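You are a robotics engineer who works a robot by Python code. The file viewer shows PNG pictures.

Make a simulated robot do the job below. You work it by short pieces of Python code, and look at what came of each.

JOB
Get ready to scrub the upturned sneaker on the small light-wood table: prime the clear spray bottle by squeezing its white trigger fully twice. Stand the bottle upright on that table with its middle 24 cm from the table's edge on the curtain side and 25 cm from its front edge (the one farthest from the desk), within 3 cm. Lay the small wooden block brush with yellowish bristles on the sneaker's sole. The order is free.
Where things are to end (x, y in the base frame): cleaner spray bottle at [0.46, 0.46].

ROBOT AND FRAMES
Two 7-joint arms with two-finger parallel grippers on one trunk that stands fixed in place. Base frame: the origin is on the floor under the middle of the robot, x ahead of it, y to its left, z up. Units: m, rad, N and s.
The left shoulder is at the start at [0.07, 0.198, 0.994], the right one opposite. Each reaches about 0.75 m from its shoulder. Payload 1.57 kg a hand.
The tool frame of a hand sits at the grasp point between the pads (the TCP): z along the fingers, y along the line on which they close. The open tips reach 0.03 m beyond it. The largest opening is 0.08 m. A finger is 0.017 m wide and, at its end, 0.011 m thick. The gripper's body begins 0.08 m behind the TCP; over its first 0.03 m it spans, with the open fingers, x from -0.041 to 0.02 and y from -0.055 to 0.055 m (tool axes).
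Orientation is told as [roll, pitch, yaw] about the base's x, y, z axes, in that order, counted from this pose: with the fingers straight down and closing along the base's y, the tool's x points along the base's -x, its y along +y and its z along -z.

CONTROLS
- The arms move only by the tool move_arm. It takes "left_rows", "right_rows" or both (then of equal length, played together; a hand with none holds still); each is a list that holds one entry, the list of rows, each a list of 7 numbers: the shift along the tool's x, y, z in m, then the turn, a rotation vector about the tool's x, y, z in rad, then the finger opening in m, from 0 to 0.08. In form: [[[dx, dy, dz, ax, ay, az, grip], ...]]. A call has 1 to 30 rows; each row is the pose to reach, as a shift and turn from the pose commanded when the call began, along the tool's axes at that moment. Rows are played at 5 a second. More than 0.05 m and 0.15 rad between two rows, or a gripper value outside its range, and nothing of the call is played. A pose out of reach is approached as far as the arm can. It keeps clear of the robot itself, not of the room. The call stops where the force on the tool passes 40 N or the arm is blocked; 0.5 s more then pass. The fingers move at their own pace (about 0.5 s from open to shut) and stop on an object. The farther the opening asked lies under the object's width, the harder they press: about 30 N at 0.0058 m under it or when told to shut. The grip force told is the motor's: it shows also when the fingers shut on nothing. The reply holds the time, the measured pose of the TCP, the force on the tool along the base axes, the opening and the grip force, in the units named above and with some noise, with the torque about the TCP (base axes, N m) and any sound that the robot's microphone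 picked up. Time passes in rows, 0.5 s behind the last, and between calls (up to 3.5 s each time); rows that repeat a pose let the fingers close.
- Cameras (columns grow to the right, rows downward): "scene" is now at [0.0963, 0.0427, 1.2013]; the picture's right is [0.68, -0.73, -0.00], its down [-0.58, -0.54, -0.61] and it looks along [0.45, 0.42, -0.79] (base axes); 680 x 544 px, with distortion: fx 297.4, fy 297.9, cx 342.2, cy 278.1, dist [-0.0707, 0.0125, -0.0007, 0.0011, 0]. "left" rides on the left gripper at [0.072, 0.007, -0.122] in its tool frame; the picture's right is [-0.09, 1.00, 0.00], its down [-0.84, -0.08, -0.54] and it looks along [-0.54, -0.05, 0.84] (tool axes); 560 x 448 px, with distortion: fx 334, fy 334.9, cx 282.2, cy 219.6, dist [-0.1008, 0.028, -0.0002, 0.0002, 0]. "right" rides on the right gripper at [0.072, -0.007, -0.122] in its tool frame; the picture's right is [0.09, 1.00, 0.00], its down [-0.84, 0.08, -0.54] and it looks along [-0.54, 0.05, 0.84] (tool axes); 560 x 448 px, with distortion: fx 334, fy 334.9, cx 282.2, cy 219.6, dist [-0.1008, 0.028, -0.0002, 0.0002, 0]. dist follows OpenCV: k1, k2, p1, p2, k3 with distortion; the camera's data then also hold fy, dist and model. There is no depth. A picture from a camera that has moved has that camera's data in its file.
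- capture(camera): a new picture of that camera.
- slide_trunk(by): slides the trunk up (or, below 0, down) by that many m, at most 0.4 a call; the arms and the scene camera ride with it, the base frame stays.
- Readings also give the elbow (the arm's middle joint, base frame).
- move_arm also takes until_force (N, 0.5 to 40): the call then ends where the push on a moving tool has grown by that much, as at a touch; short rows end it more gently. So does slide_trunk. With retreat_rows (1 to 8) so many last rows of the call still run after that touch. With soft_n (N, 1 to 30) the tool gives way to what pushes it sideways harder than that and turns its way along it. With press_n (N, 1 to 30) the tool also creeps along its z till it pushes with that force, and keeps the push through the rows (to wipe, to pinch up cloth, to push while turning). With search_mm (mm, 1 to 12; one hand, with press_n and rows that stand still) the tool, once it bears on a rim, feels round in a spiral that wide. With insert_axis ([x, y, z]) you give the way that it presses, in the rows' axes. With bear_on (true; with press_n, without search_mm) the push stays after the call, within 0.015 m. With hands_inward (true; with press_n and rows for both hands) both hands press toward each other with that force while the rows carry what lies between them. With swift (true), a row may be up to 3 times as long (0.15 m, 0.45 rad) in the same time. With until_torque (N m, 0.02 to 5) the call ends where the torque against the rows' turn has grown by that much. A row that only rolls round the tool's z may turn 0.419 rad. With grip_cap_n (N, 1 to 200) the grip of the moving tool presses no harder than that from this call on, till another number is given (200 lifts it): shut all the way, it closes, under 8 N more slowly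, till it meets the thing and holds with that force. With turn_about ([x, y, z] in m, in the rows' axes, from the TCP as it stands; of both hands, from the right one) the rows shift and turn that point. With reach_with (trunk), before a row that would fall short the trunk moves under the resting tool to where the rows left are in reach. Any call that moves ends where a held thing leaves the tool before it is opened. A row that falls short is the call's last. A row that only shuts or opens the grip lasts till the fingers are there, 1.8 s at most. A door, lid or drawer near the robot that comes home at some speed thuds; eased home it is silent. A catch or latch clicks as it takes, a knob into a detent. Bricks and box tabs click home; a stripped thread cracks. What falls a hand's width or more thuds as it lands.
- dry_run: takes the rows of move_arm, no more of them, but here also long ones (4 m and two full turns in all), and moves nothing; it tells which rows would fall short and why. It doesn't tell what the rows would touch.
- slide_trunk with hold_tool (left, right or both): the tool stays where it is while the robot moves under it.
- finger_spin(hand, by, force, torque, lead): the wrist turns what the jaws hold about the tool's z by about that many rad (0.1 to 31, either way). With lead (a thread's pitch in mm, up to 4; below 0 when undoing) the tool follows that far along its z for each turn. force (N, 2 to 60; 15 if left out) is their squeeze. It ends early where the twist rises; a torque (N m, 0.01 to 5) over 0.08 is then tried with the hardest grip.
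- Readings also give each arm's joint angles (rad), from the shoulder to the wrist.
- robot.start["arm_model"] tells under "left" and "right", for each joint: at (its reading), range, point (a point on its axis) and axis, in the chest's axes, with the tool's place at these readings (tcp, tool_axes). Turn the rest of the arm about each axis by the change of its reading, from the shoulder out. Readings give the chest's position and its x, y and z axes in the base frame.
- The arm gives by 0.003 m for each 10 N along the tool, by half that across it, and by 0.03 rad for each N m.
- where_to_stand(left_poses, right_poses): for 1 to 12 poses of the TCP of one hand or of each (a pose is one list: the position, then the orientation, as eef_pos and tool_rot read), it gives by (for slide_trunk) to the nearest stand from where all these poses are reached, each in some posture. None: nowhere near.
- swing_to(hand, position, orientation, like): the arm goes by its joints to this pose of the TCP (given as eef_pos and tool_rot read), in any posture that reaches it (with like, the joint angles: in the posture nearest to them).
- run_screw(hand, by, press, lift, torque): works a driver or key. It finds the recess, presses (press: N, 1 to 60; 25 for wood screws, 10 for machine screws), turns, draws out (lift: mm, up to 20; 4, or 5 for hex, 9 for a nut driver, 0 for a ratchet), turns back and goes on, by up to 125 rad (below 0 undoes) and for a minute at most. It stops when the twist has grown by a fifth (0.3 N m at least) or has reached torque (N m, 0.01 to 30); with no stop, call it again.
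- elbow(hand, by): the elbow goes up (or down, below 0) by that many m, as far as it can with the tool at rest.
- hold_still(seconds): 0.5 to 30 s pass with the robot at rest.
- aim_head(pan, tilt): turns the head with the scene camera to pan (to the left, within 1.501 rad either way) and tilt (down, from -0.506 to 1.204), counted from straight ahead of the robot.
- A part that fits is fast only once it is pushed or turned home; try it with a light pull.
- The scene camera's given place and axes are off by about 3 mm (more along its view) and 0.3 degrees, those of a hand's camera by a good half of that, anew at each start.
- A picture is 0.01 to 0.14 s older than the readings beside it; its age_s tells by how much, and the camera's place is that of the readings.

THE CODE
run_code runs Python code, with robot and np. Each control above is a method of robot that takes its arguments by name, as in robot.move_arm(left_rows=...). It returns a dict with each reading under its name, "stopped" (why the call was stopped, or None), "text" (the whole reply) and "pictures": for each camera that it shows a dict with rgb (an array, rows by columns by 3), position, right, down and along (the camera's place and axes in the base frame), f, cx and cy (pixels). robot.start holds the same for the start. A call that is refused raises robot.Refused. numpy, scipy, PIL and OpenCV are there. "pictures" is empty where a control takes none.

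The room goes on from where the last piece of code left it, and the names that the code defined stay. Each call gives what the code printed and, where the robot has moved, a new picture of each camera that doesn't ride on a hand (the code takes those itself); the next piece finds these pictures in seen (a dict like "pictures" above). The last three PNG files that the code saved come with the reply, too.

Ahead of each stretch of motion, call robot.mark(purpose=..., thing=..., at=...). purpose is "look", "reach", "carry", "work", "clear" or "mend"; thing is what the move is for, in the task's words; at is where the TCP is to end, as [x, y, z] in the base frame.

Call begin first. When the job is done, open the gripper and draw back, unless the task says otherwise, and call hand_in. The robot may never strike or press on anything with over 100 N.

Request:
begin()

```text
The code runs in /workdir/runs/start0.
clock: 0.0
left_eef_pos: [0.2952, 0.4228, 0.9905]
left_tool_rot: [0.003, -0.003, 0.005]
left_ft_force: [0.2, -0.2, 0.4]
left_ft_torque: [-0.01, 0.02, -0.01]
left_grip_width: 0.08
left_finger_force: 0.1
left_joint angles: [0.696, 2.028, -0.223, 1.97, 2.124, -1.883, 0.281]
left_elbow: [0.0199, 0.424, 1.0909]
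right_eef_pos: [0.3833, 0.0549, 0.9144]
right_tool_rot: [-0.001, -0.002, 0.002]
right_ft_force: [0.1, -0.2, -1.1]
right_ft_torque: [-0.01, 0.02, -0.04]
right_grip_width: 0.0801
right_finger_force: 0.0
right_joint angles: [1.868, 0.15, -1.539, 1.299, -1.306, 1.726, -1.969]
right_elbow: [0.3085, -0.208, 1.0676]
trunk travel left (down, up): [-0.567, 0.373]
chest position: [-0.0068, -0.0069, 0.9969]
chest axes: [[1.0, 0.0004, 0.0067], [-0.0004, 1.0, 0.0068], [-0.0067, -0.0068, 1.0]]
head pan, tilt: [0.752, 0.918]
at 0 s; pictures: scene
```

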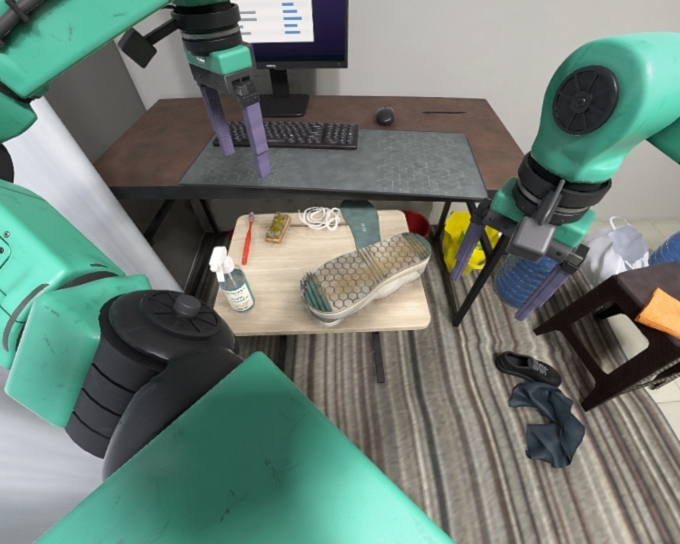

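```python
import numpy as np, cv2, json
from PIL import Image
print(robot.start.keys())
for k,v in robot.start.items():
    if k not in('pictures','text'): print(k, v)
p=robot.start['pictures']['scene']
print({k:v for k,v in p.items() if k!='rgb'})
P={}
for c in ['scene','left','right']:
    r=robot.capture(camera=c)
    P[c]=r['pictures'][c]
    print(c,{k:v for k,v in P[c].items() if k!='rgb'})
Image.fromarray(P['scene']['rgb']).crop((190,180,450,350)).resize((1300,850),Image.LANCZOS).save('a.png')
Image.fromarray(P['left']['rgb']).resize((1120,896),Image.LANCZOS).save('l.png')
Image.fromarray(P['right']['rgb']).resize((1120,896),Image.LANCZOS).save('r.png')
```

```text
dict_keys(['stopped', 'text', 'clock', 'left_eef_pos', 'left_tool_rot', 'left_ft_force', 'left_ft_torque', 'left_grip_width', 'left_finger_force', 'left_joint angles', 'left_elbow', 'right_eef_pos', 'right_tool_rot', 'right_ft_force', 'right_ft_torque', 'right_grip_width', 'right_finger_force', 'right_joint angles', 'right_elbow', 'trunk travel left (down, up)', 'chest position', 'chest axes', 'head pan, tilt', 'pictures', 'arm_model'])
stopped None
clock 0.0
left_eef_pos [0.2952, 0.4228, 0.9905]
left_tool_rot [0.003, -0.003, 0.005]
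left_ft_force [0.2, -0.2, 0.4]
left_ft_torque [-0.01, 0.02, -0.01]
left_grip_width 0.08
left_finger_force 0.1
left_joint angles [0.696, 2.028, -0.223, 1.97, 2.124, -1.883, 0.281]
left_elbow [0.0199, 0.424, 1.0909]
right_eef_pos [0.3833, 0.0549, 0.9144]
right_tool_rot [-0.001, -0.002, 0.002]
right_ft_force [0.1, -0.2, -1.1]
right_ft_torque [-0.01, 0.02, -0.04]
right_grip_width 0.0801
right_finger_force 0.0
right_joint angles [1.868, 0.15, -1.539, 1.299, -1.306, 1.726, -1.969]
right_elbow [0.3085, -0.208, 1.0676]
trunk travel left (down, up) [-0.567, 0.373]
chest position [-0.0068, -0.0069, 0.9969]
chest axes [[1.0, 0.0004, 0.0067], [-0.0004, 1.0, 0.0068], [-0.0067, -0.0068, 1.0]]
head pan, tilt [0.752, 0.918]
arm_model {'left': {'at': [0.69726, 2.02755, -0.22393, 1.9703, 2.12389, -1.88304, 0.2803], 'range': [[-1.15192, 2.96706], [-0.40143, 2.56563], [-2.56563, 2.56563], [0.03491, 2.51327], [-2.86234, 2.86234], [-2.00713, 2.00713], [-3.00197, 3.00197]], 'point': [[0.0766, 0.1403, -0.0049], [0.0766, 0.2051, -0.0053], [0.0555, 0.2726, 0.0197], [0.0308, 0.4327, 0.0911], [0.1169, 0.4334, 0.132], [0.3108, 0.4389, 0.1894], [0.3102, 0.4382, 0.1344]], 'axis': [[0.0, -1.0, 0.0068], [0.7709, 0.0044, 0.637], [0.281, -0.8998, -0.3338], [0.3862, 0.4245, -0.819], [-0.9187, 0.2568, -0.3001], [-0.2734, -0.9618, 0.0141], [0.0109, 0.0115, 0.9999]], 'slides': [False, False, False, False, False, False, False], 'tcp': [0.3085, 0.4365, -0.0206], 'tool_axes': [[-0.9999, -0.0032, 0.0109], [-0.0033, 0.9999, -0.0115], [-0.0109, -0.0115, -0.9999]]}, 'right': {'at': [1.86698, 0.14957, -1.54008, 1.29783, -1.30481, 1.72648, -1.96891], 'range': [[-1.15192, 2.96706], [-0.40143, 2.56563], [-2.56563, 2.56563], [0.03491, 2.51327], [-2.86234, 2.86234], [-2.00713, 2.00713], [-3.00197, 3.00197]], 'point': [[0.0766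, -0.1268, -0.003], [0.0766, -0.1916, -0.0026], [0.1476, -0.2026, 0.0186], [0.3171, -0.2008, 0.07], [0.3765, -0.1289, 0.0897], [0.3982, 0.0703, 0.117], [0.3975, 0.0696, 0.062]], 'axis': [[0.0, -1.0, 0.0068], [0.2854, -0.0065, -0.9584], [0.9477, -0.147, 0.2832], [-0.2896, -0.0238, 0.9568], [0.3844, 0.9126, 0.1391], [-0.9218, 0.3875, 0.0054], [-0.0112, -0.0129, -0.9999]], 'slides': [False, False, False, False, False, False, False], 'tcp': [0.3958, 0.0676, -0.093], 'tool_axes': [[-0.9999, -0.0002, 0.0112], [-0.0003, 0.9999, -0.0129], [-0.0112, -0.0129, -0.9999]]}}
{'position': array([0.0963, 0.0427, 1.2013]), 'right': array([ 6.835e-01, -7.299e-01, -4.000e-04]), 'down': array([-0.576 , -0.5391, -0.6145]), 'along': array([ 0.4483,  0.4203, -0.7889]), 'f': 297.4, 'cx': 342.2, 'cy': 278.1, 'fy': 297.9, 'dist': array([-0.0707,  0.0125, -0.0007,  0.0011,  0.    ]), 'model': 'radial', 'age_s': 0.038}
scene {'position': array([0.0963, 0.0427, 1.2013]), 'right': array([ 6.835e-01, -7.299e-01, -4.000e-04]), 'down': array([-0.576 , -0.5391, -0.6145]), 'along': array([ 0.4483,  0.4203, -0.7889]), 'f': 297.4, 'cx': 342.2, 'cy': 278.1, 'fy': 297.9, 'dist': array([-0.0707,  0.0125, -0.0007,  0.0011,  0.    ]), 'model': 'radial', 'age_s': 0.038}
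left {'position': array([0.2227, 0.4293, 1.1118]), 'right': array([0.0883, 0.9961, 0.0027]), 'down': array([ 0.8357, -0.0756,  0.5438]), 'along': array([ 0.5419, -0.0458, -0.8392]), 'f': 334.0, 'cx': 282.2, 'cy': 219.6, 'fy': 334.9, 'dist': array([-0.1008,  0.028 , -0.0002,  0.0002,  0.    ]), 'model': 'radial', 'age_s': 0.032}
right {'position': array([0.3128, 0.049 , 1.0371]), 'right': array([-0.0922,  0.9957,  0.0011]), 'down': array([0.8361, 0.0769, 0.5432]), 'along': array([ 0.5407,  0.0509, -0.8396]), 'f': 334.0, 'cx': 282.2, 'cy': 219.6, 'fy': 334.9, 'dist': array([-0.1008,  0.028 , -0.0002,  0.0002,  0.    ]), 'model': 'radial', 'age_s': 0.027}
at 0 s; pictures: a.png, l.png, r.png
```

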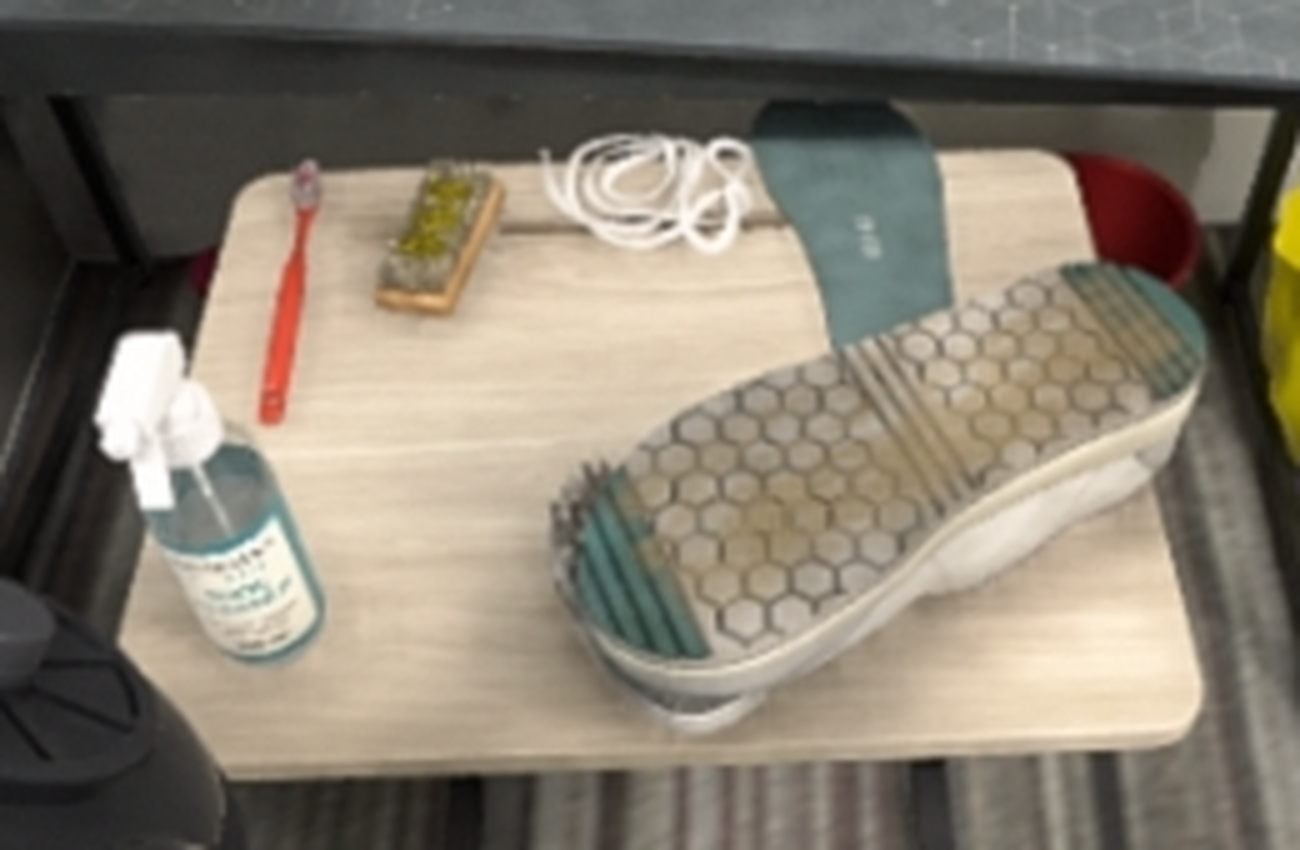

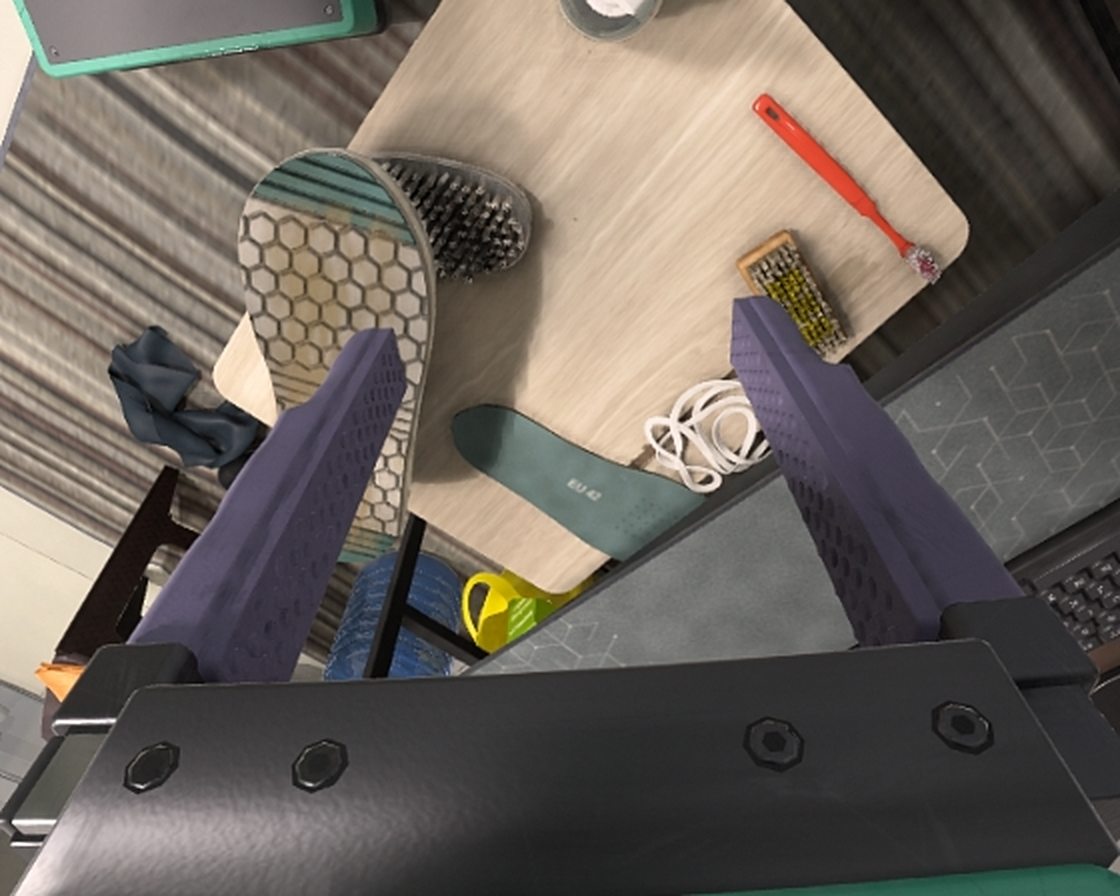

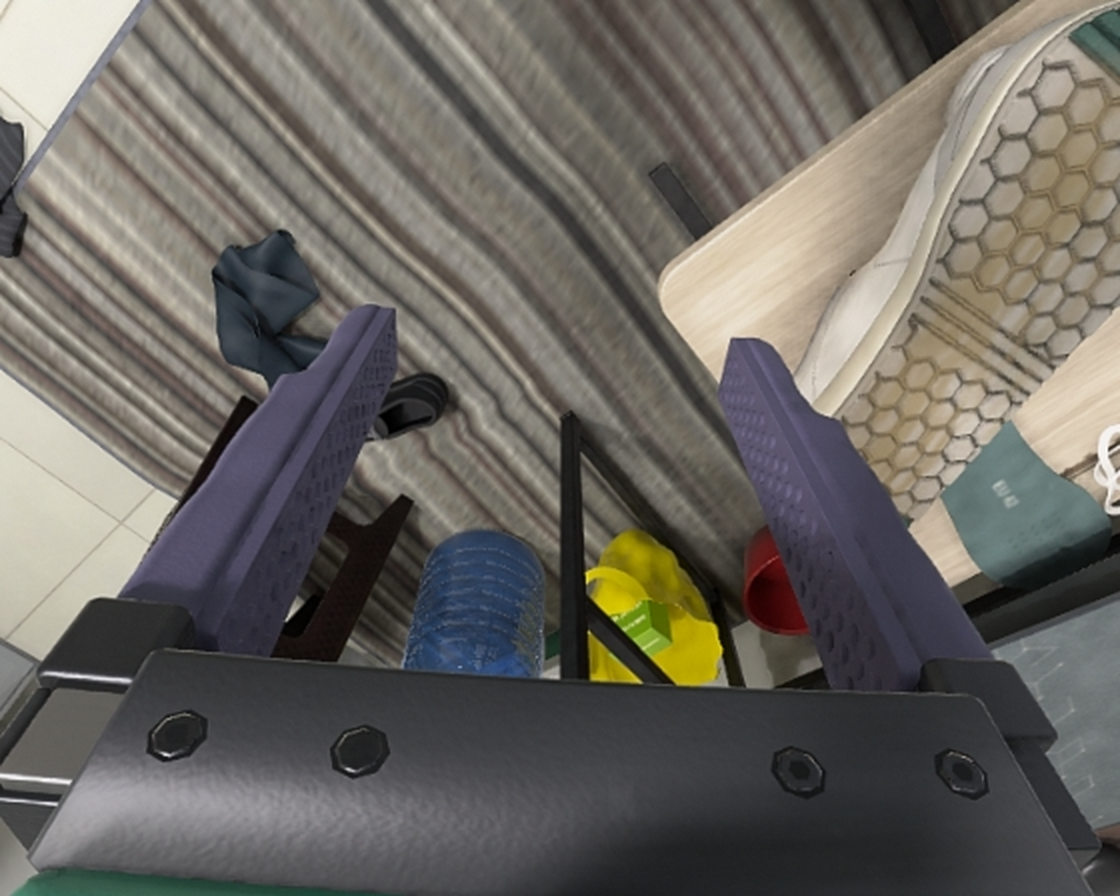

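```python
from scipy.spatial.transform import Rotation as Rot
def K(p): return np.array([[p['f'],0,p['cx']],[0,p['fy'],p['cy']],[0,0,1]])
def ray(p,uv):
    n=cv2.undistortPointsIter(np.array([[uv]],float),K(p),p['dist'],None,None,(3,100,1e-9))[0,0]
    d=p['right']*n[0]+p['down']*n[1]+p['along']; return np.array(p['position']),d/np.linalg.norm(d)
def onz(p,uv,z):
    o,d=ray(p,uv); return o+d*(z-o[2])/d[2]
def proj(p,X):
    X=np.atleast_2d(X)-p['position']; c=np.stack([X@p['right'],X@p['down'],X@p['along']],1)
    return cv2.projectPoints(c,np.zeros(3),np.zeros(3),K(p),p['dist'])[0][:,0]
def tri(*obs):
    A=np.zeros((3,3));b=np.zeros(3)
    for p,uv in obs:
        o,d=ray(p,uv);M=np.eye(3)-np.outer(d,d);A+=M;b+=M@o
    X=np.linalg.solve(A,b)
    return X.round(4),[round(float(np.linalg.norm(proj(p,X)[0]-uv)),1) for p,uv in obs]
from PIL import ImageDraw
def crop(p,box,s,name,grid=10,pts=None):
    im=Image.fromarray(p['rgb']).crop(box).resize(((box[2]-box[0])*s,(box[3]-box[1])*s),Image.BICUBIC)
    d=ImageDraw.Draw(im)
    if grid:
        for u in range((box[0]//grid+1)*grid,box[2],grid):
            x=(u-box[0]+.5)*s; d.line([x,0,x,8],fill=(255,0,0)); d.text((x-8,10),str(u),fill=(255,0,0))
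        for v in range((box[1]//grid+1)*grid,box[3],grid):
            y=(v-box[1]+.5)*s; d.line([0,y,8,y],fill=(255,0,0)); d.text((10,y-5),str(v),fill=(255,0,0))
        for u in range((box[0]//grid+1)*grid,box[2],grid):
          for v in range((box[1]//grid+1)*grid,box[3],grid):
            x=(u-box[0]+.5)*s;y=(v-box[1]+.5)*s; d.ellipse([x-1,y-1,x+1,y+1],fill=(255,0,0))
    if pts is not None:
        for u,v in pts:
            x=(u-box[0]+.5)*s;y=(v-box[1]+.5)*s; d.ellipse([x-2,y-2,x+2,y+2],fill=(0,0,255))
    im.save(name)
P0=dict(P)
crop(P['scene'],(200,195,320,325),8,'a.png')
crop(P['left'],(260,0,500,200),5,'l.png')
crop(P['scene'],(290,195,445,340),7,'b.png')
```

```text
at 0 s; pictures: a.png, l.png, b.png
```

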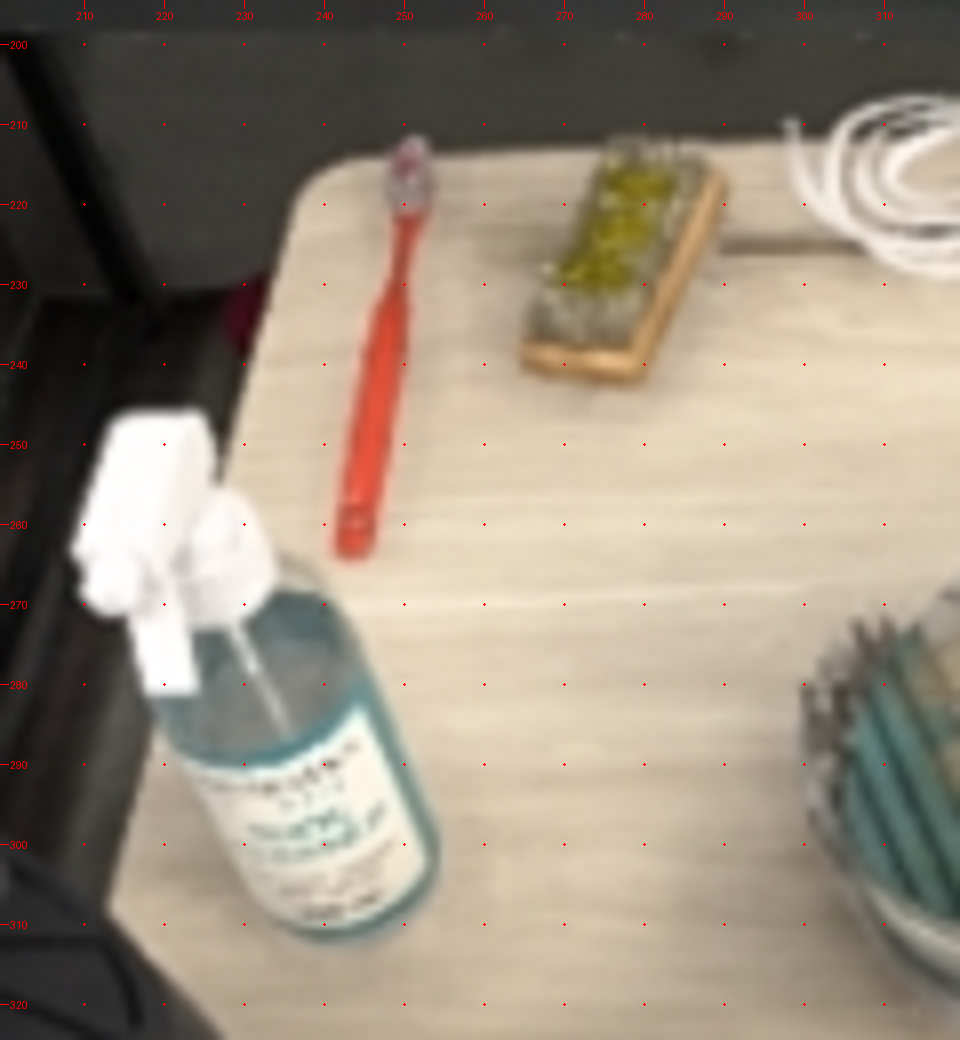

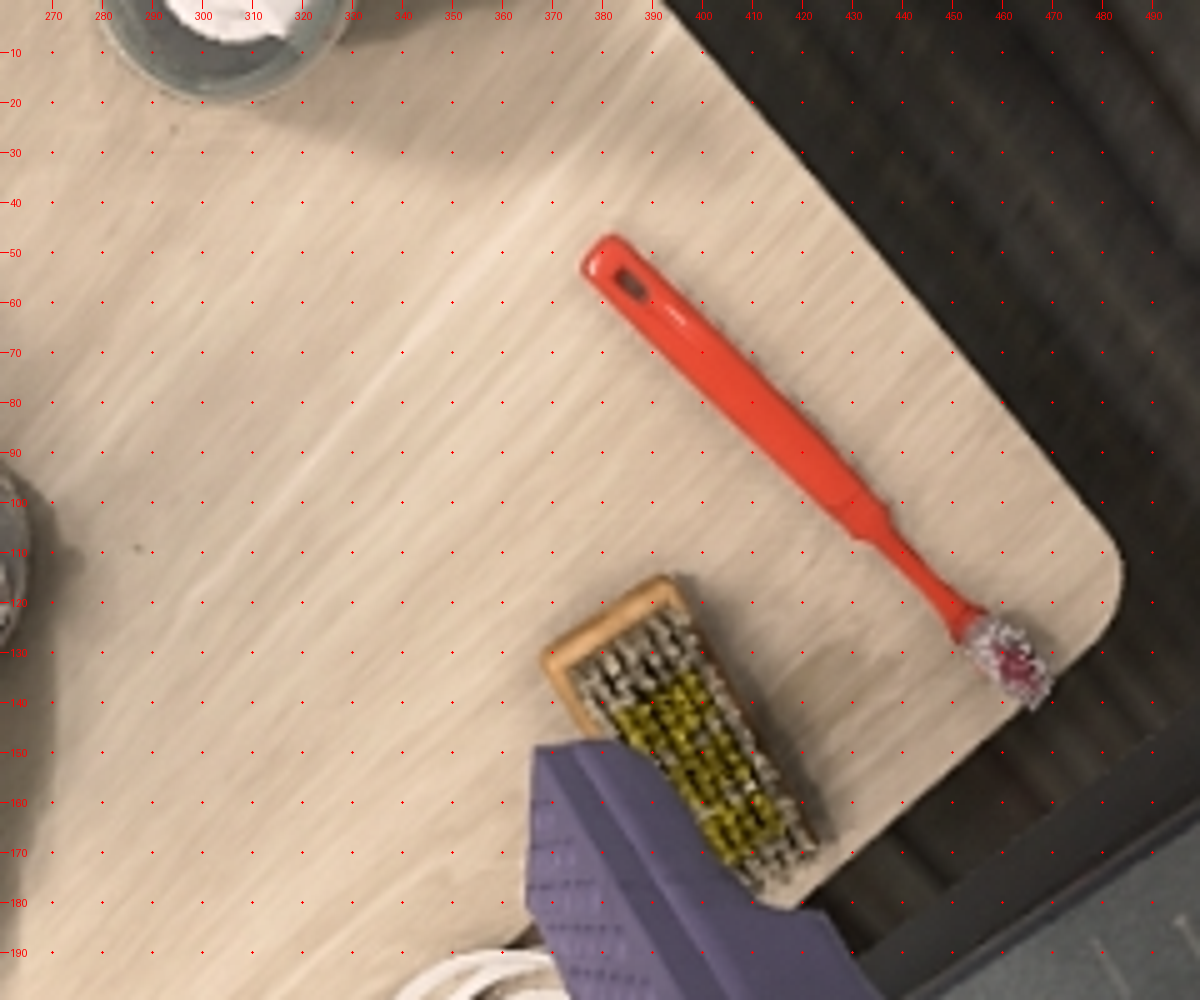

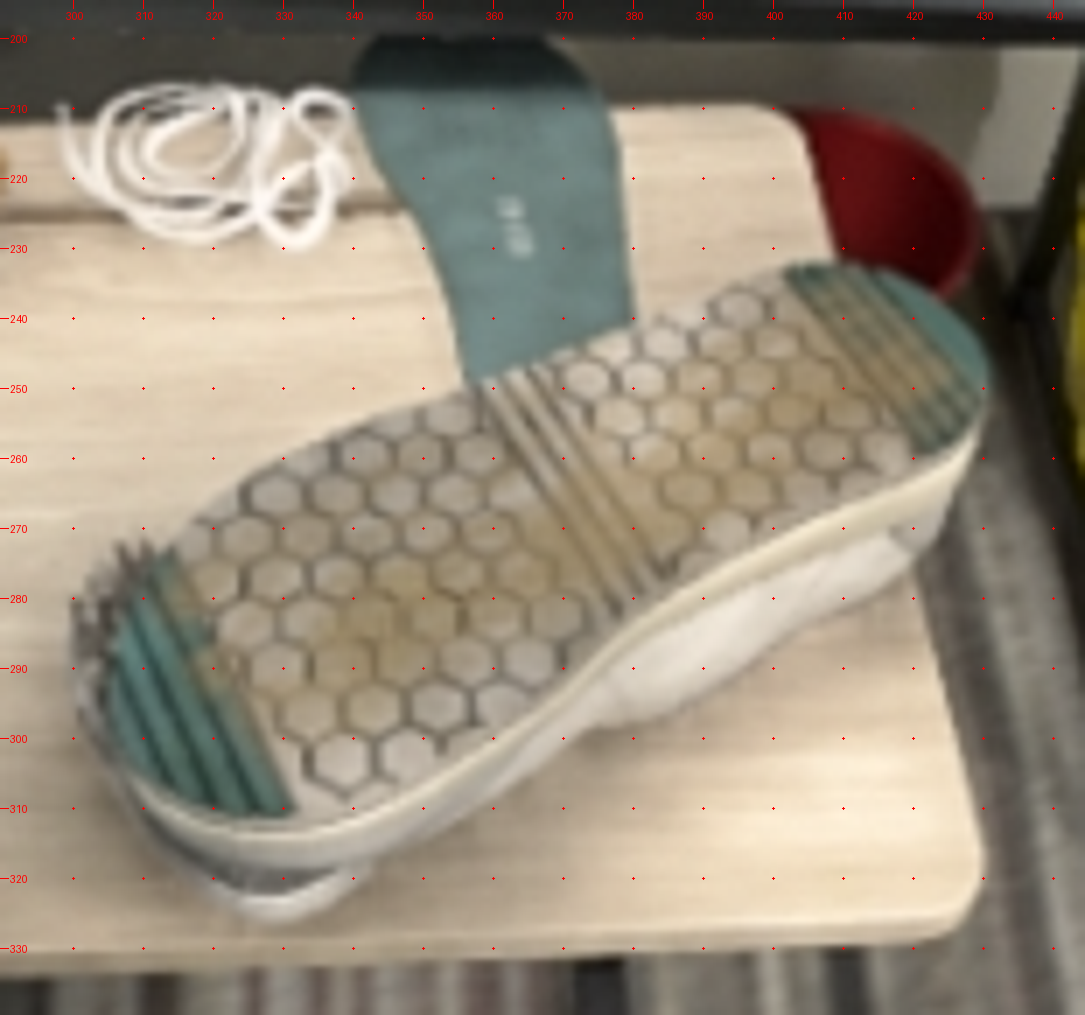

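```python
S,L,R=P['scene'],P['left'],P['right']
print('tb hole',tri((S,(244,259.5)),(L,(385.5,56.3))))
print('tb head',tri((S,(250.7,215)),(L,(462,133))))
print('corner',tri((S,(238.5,216.5)),(L,(484,116))))
print('brush c1',tri((S,(265,238.5)),(L,(393,115))))
print('brush c2',tri((S,(279.5,239.5)),(L,(368,131))))
print('EU42',tri((S,(363,227)),(L,(292,244.5)),(R,(502,246.5))))
print('corner FR',tri((S,(428,325)),(L,(107,187)),(R,(330,141))))
def topdown(p,z,x0=0.1,x1=0.75,y0=0.05,y1=0.8,res=0.0007,name=None):
    xs=np.arange(x1,x0,-res); ys=np.arange(y1,y0,-res)
    X,Y=np.meshgrid(xs,ys,indexing='ij')
    pts=np.stack([X,Y,np.full_like(X,z)],-1).reshape(-1,3)
    c=(pts-p['position']); c=np.stack([c@p['right'],c@p['down'],c@p['along']],1)
    x=c[:,0]/c[:,2];y=c[:,1]/c[:,2];r2=x*x+y*y;k1,k2,p1,p2,_=p['dist']
    f=1+k1*r2+k2*r2*r2
    u=p['f']*(x*f+2*p1*x*y+p2*(r2+2*x*x))+p['cx'];v=p['fy']*(y*f+p1*(r2+2*y*y)+2*p2*x*y)+p['cy']
    im=cv2.remap(p['rgb'],u.reshape(X.shape).astype('f4'),v.reshape(X.shape).astype('f4'),cv2.INTER_CUBIC)
    im=Image.fromarray(im);d=ImageDraw.Draw(im)
    for x in np.arange(np.ceil(x0/0.05)*0.05,x1,0.05):
        for y in np.arange(np.ceil(y0/0.05)*0.05,y1,0.05):
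            a=(y1-y)/res;b=(x1-x)/res;d.ellipse([a-1.5,b-1.5,a+1.5,b+1.5],fill=(255,0,0))
            d.text((a,0),'%.2f'%y,fill=(255,0,0))
        d.text((0,(x1-x)/res),'%.2f'%x,fill=(255,0,0))
    if name: im.save(name)
    return im
```

```text
tb hole (array([0.2858, 0.5591, 0.646 ]), [0.3, 0.5])
tb head (array([0.3931, 0.6742, 0.657 ]), [0.1, 0.3])
corner (array([0.3731, 0.7097, 0.6444]), [0.2, 0.5])
brush c1 (array([0.3627, 0.5716, 0.6544]), [0.7, 1.4])
brush c2 (array([0.3826, 0.5362, 0.6591]), [1.2, 2.2])
EU42 (array([0.5815, 0.417 , 0.6438]), [0.8, 1.5, 1.8])
corner FR (array([0.4469, 0.1214, 0.6361]), [1.5, 3.3, 2.0])
at 0 s; pictures: none, as the robot has not moved
```

```python
topdown(S,0.641,x0=0.05,name='a.png');topdown(L,0.641,x0=0.05,name='l.png');topdown(R,0.641,x0=0.05,name='r.png')
```

```text
at 0 s; pictures: a.png, l.png, r.png
```

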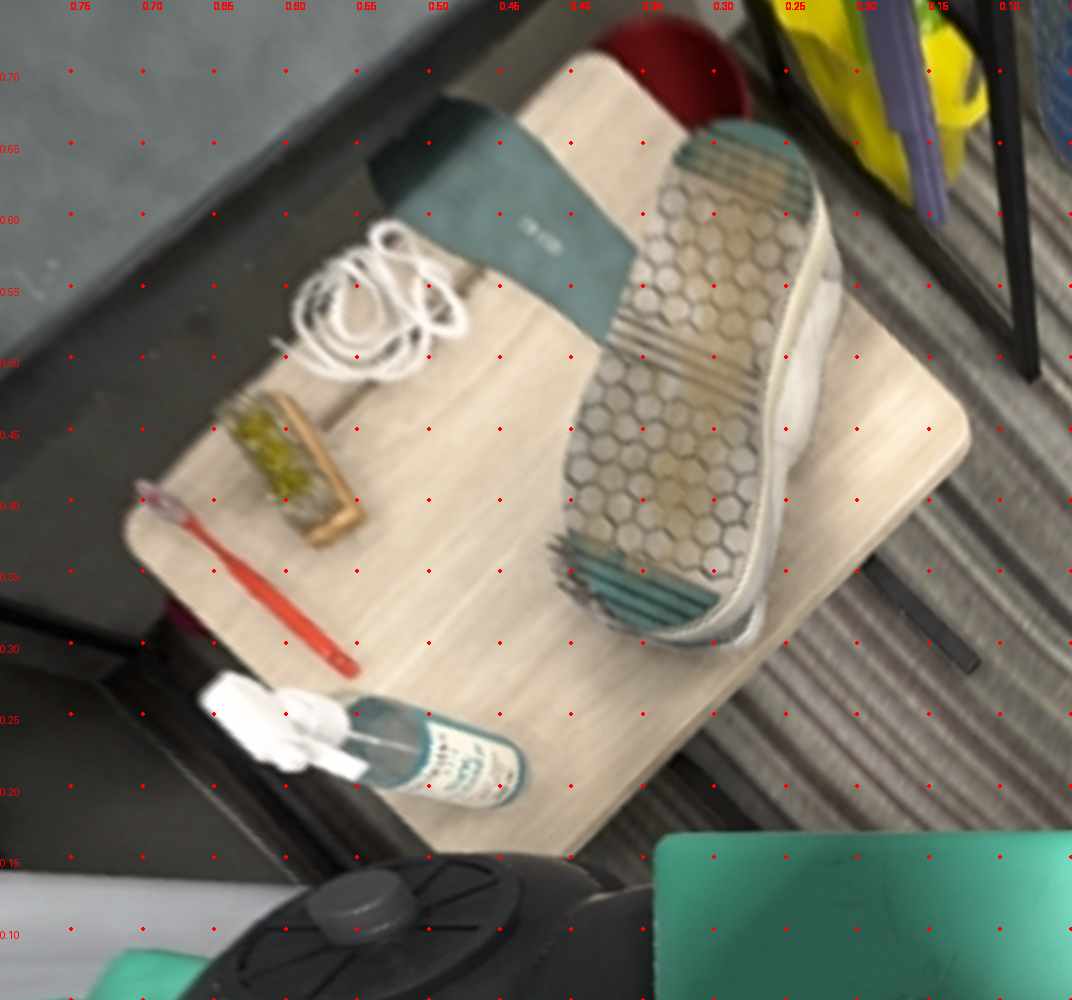

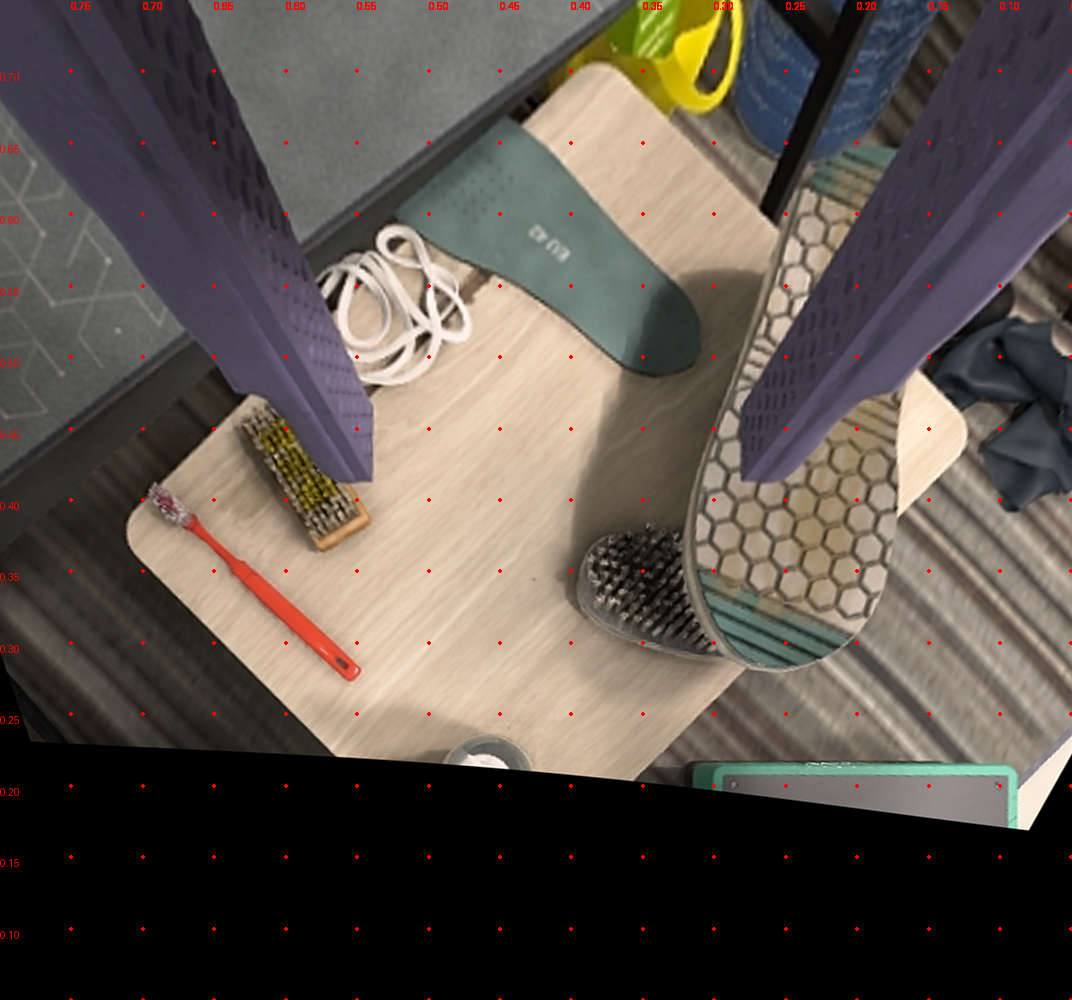

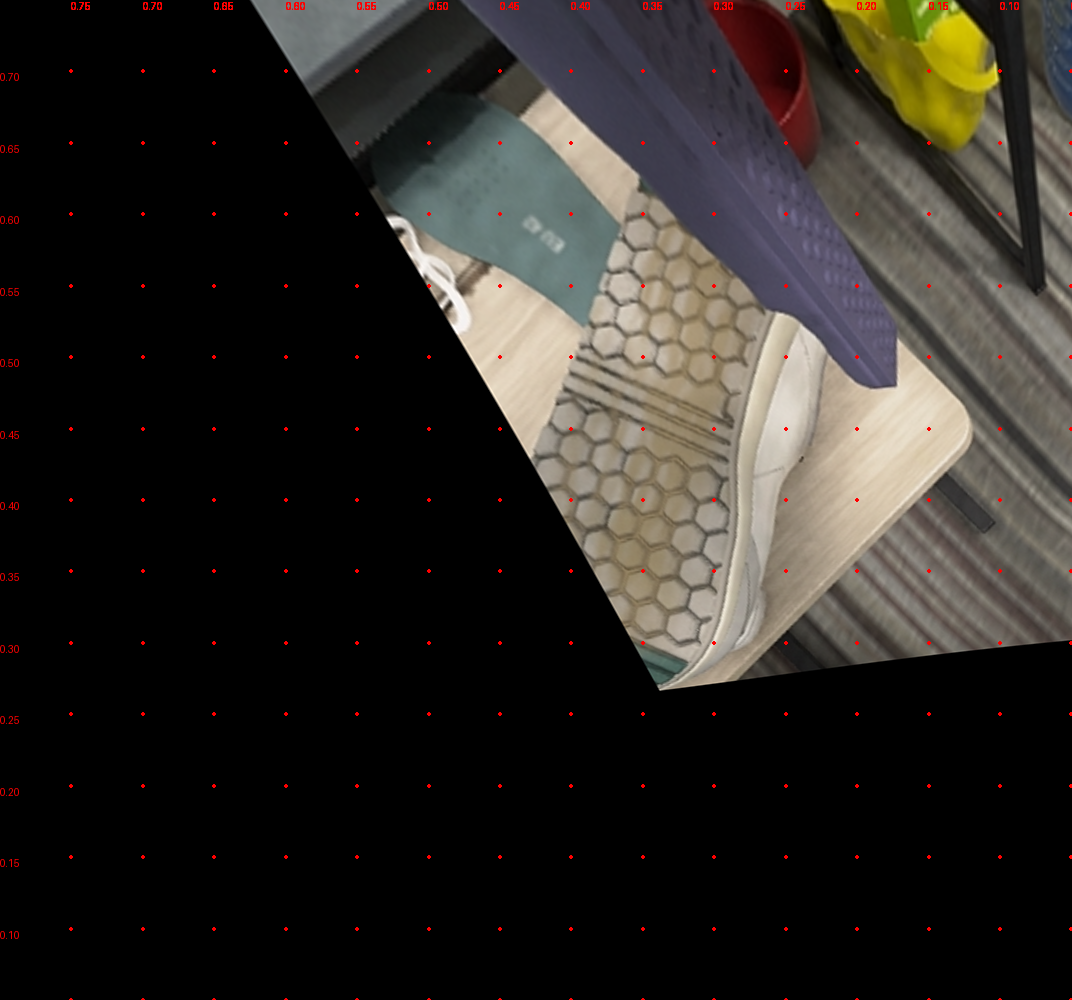

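```python
ZT=0.641
print('bottom',onz(S,(241.5,300.5),ZT),onz(S,(243,312),ZT),onz(S,(254.5,302),ZT))
for z in (0.78,0.79,0.80,0.81):
    print(z,'head back',onz(S,(219,246.5),z).round(3),'front',onz(S,(214,262),z).round(3))
for z in (0.72,0.74): print([onz(L,uv,z).round(4) for uv in [(279,0),(304,20),(330,0)]])
for z in (0.74,): print('desk',[onz(S,uv,z).round(3) for uv in [(160,98),(95,165),(112,187),(485,197),(487,99)]])
print('curtain edge',[onz(S,uv,z).round(3) for uv,z in [((100,175),0.74),((100,175),0.9),((170,280),0.0),((170,280),0.3)]])
print('floor corner',onz(S,(205,232),0))
im=S['rgb'].astype(float)/255
Image.fromarray((255*im**0.6).astype('u1')).crop((0,0,340,544)).resize((680,1088),Image.BICUBIC).save('a.png')
crop(L,(110,60,280,290),5,'l.png')
crop(R,(390,0,560,270),4,'r.png')
```

```text
bottom [0.21086052 0.46447838 0.641     ] [0.19523535 0.43663502 0.641     ] [0.22899916 0.4393623  0.641     ]
0.78 head back [0.226 0.5   0.78 ] front [0.197 0.472 0.78 ]
0.79 head back [0.223 0.489 0.79 ] front [0.195 0.462 0.79 ]
0.8 head back [0.22  0.479 0.8  ] front [0.192 0.451 0.8  ]
0.81 head back [0.217 0.468 0.81 ] front [0.19  0.441 0.81 ]
[array([0.2129, 0.4279, 0.72  ]), array([0.2334, 0.452 , 0.72  ]), array([0.2172, 0.4794, 0.72  ])]
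[array([0.2134, 0.428 , 0.74  ]), array([0.2329, 0.4509, 0.74  ]), array([0.2175, 0.4768, 0.74  ])]
desk [array([0.529, 1.474, 0.74 ]), array([0.162, 1.134, 0.74 ]), array([0.156, 0.969, 0.74 ]), array([0.799, 0.201, 0.74 ]), array([1.41 , 0.485, 0.74 ])]
curtain edge [array([0.153, 1.061, 0.74 ]), array([0.134, 0.708, 0.9  ]), array([0.154, 1.331, 0.   ]), array([0.14 , 1.009, 0.3  ])]
floor corner [0.4744078  1.51473354 0.        ]
at 0 s; pictures: a.png, l.png, r.png
```

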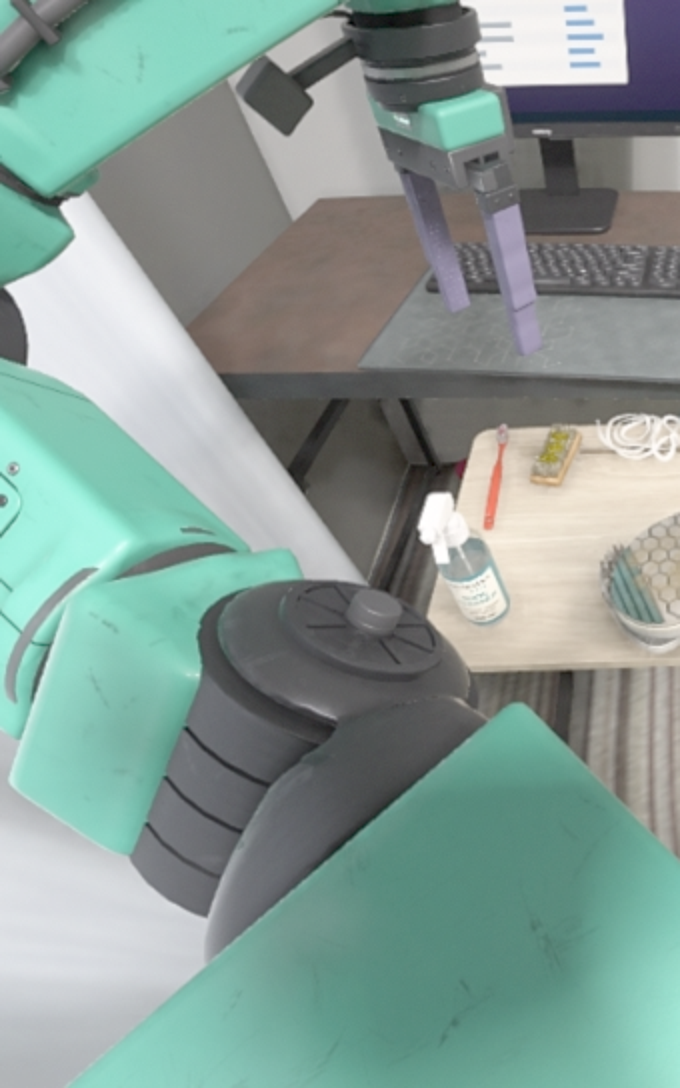

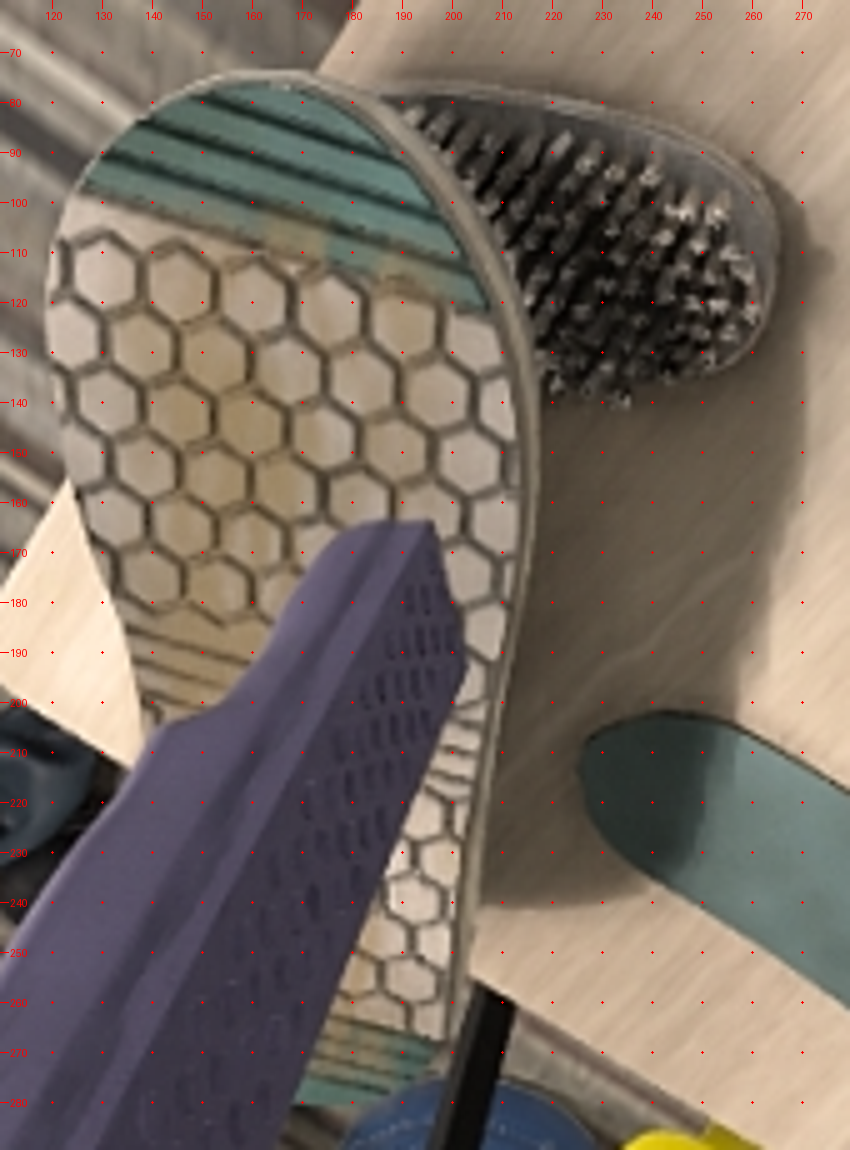

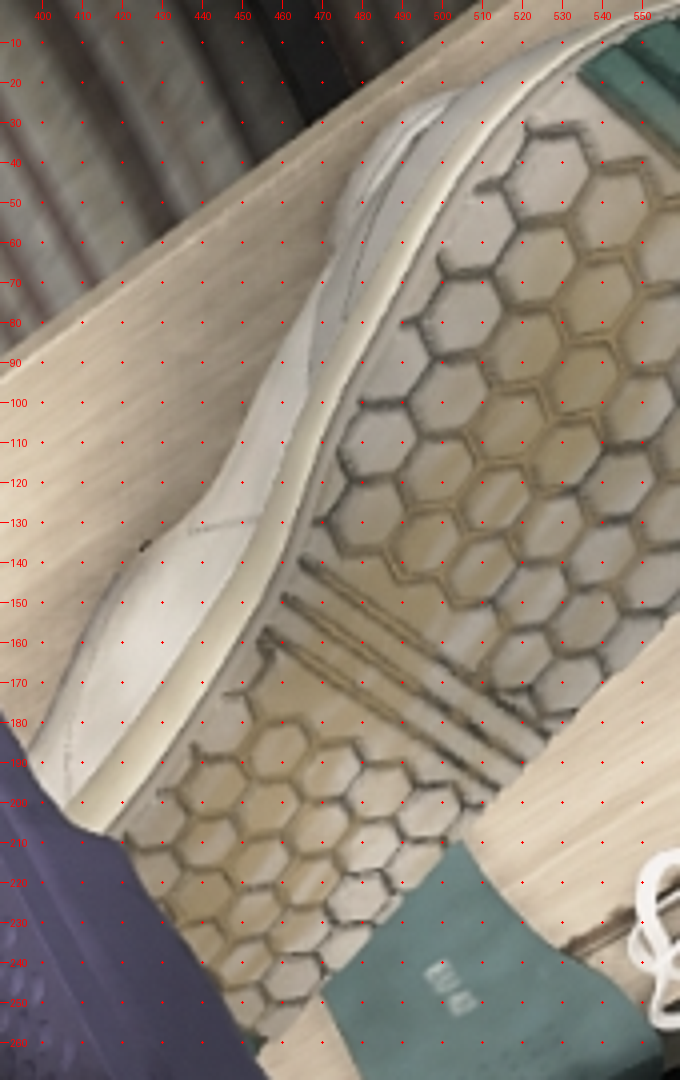

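```python
print(tri((S,(331.5,310.5)),(L,(125,98)),(R,(534,17.5))))
print(tri((S,(338,303.5)),(L,(131,113.5)),(R,(527,42))))
print(tri((S,(313.5,273)),(L,(207,122))))
print(tri((S,(378.5,282)),(L,(134.5,185)),(R,(465,139))))
print(tri((S,(381,248.5)),(L,(192.5,239)),(R,(479,223))))
print(tri((S,(401,233.5)),(L,(197,268))))
def samp(p,pts):
    uv=proj(p,pts).astype('f4'); g=cv2.GaussianBlur(cv2.cvtColor(p['rgb'],cv2.COLOR_RGB2GRAY).astype('f4'),(0,0),0.6)
    return cv2.remap(g,uv[None,:,0],uv[None,:,1],cv2.INTER_LINEAR)[0]
def sweep(a,b,x,y,zs,h=0.012):
    g=np.linspace(-h,h,25);X,Y=np.meshgrid(g+x,g+y);best=[]
    for z in zs:
        pts=np.stack([X.ravel(),Y.ravel(),np.full(X.size,z)],1)
        best.append(np.corrcoef(samp(a,pts),samp(b,pts))[0,1])
    i=int(np.argmax(best));return round(zs[i],4),round(best[i],2)
topdown(S,0.75,x0=0.2,x1=0.65,y0=0.1,y1=0.45,res=0.0005,name='a.png');topdown(L,0.75,x0=0.2,x1=0.65,y0=0.1,y1=0.45,res=0.0005,name='l.png')
```

```text
(array([0.2906, 0.2511, 0.7404]), [0.3, 2.3, 3.4])
(array([0.3085, 0.2526, 0.7414]), [0.4, 2.7, 3.1])
(array([0.3252, 0.3366, 0.7439]), [0.7, 1.3])
(array([0.3958, 0.2285, 0.7433]), [0.8, 2.3, 1.6])
(array([0.4831, 0.2834, 0.7385]), [3.2, 1.4, 5.1])
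(array([0.5354, 0.2769, 0.7429]), [0.7, 1.0])
at 0 s; pictures: a.png, l.png
```

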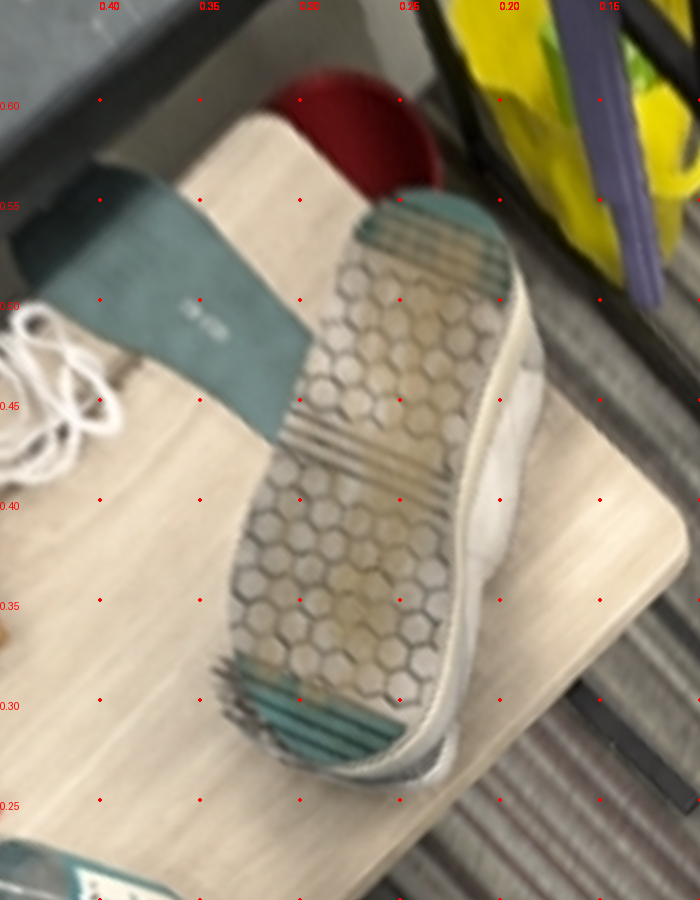

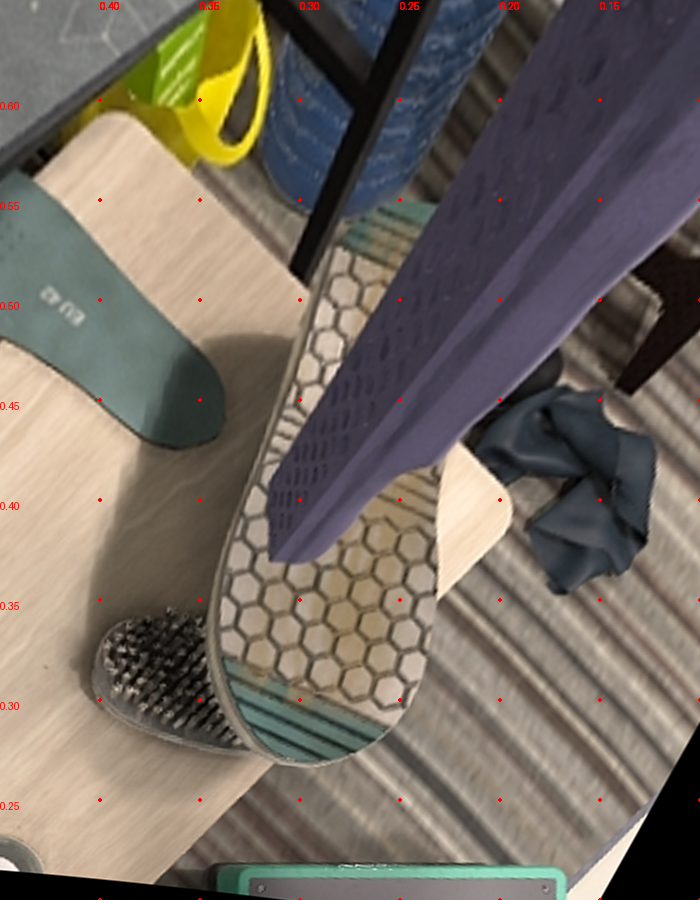

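```python
def gam(p,g=0.6):
    q=dict(p);q['rgb']=(255*(p['rgb']/255.)**g).astype('u1');return q
crop(gam(L),(400,60,560,240),6,'l.png')
crop(gam(L),(220,220,400,350),6,'r.png')
crop(gam(S),(160,165,400,225),6,'a.png')
print([onz(L,uv,0.655).round(4) for uv in [(393.5,114.5),(367.5,131),(423.5,169)]])
print([onz(S,uv,0.655).round(4) for uv in [(264.5,238.5),(279.5,239.5),(290,216.5)]])
```

```text
[array([0.36  , 0.5724, 0.655 ]), array([0.3808, 0.5371, 0.655 ]), array([0.4463, 0.6254, 0.655 ])]
[array([0.3634, 0.5718, 0.655 ]), array([0.388 , 0.5399, 0.655 ]), array([0.466 , 0.5891, 0.655 ])]
at 0 s; pictures: l.png, r.png, a.png
```

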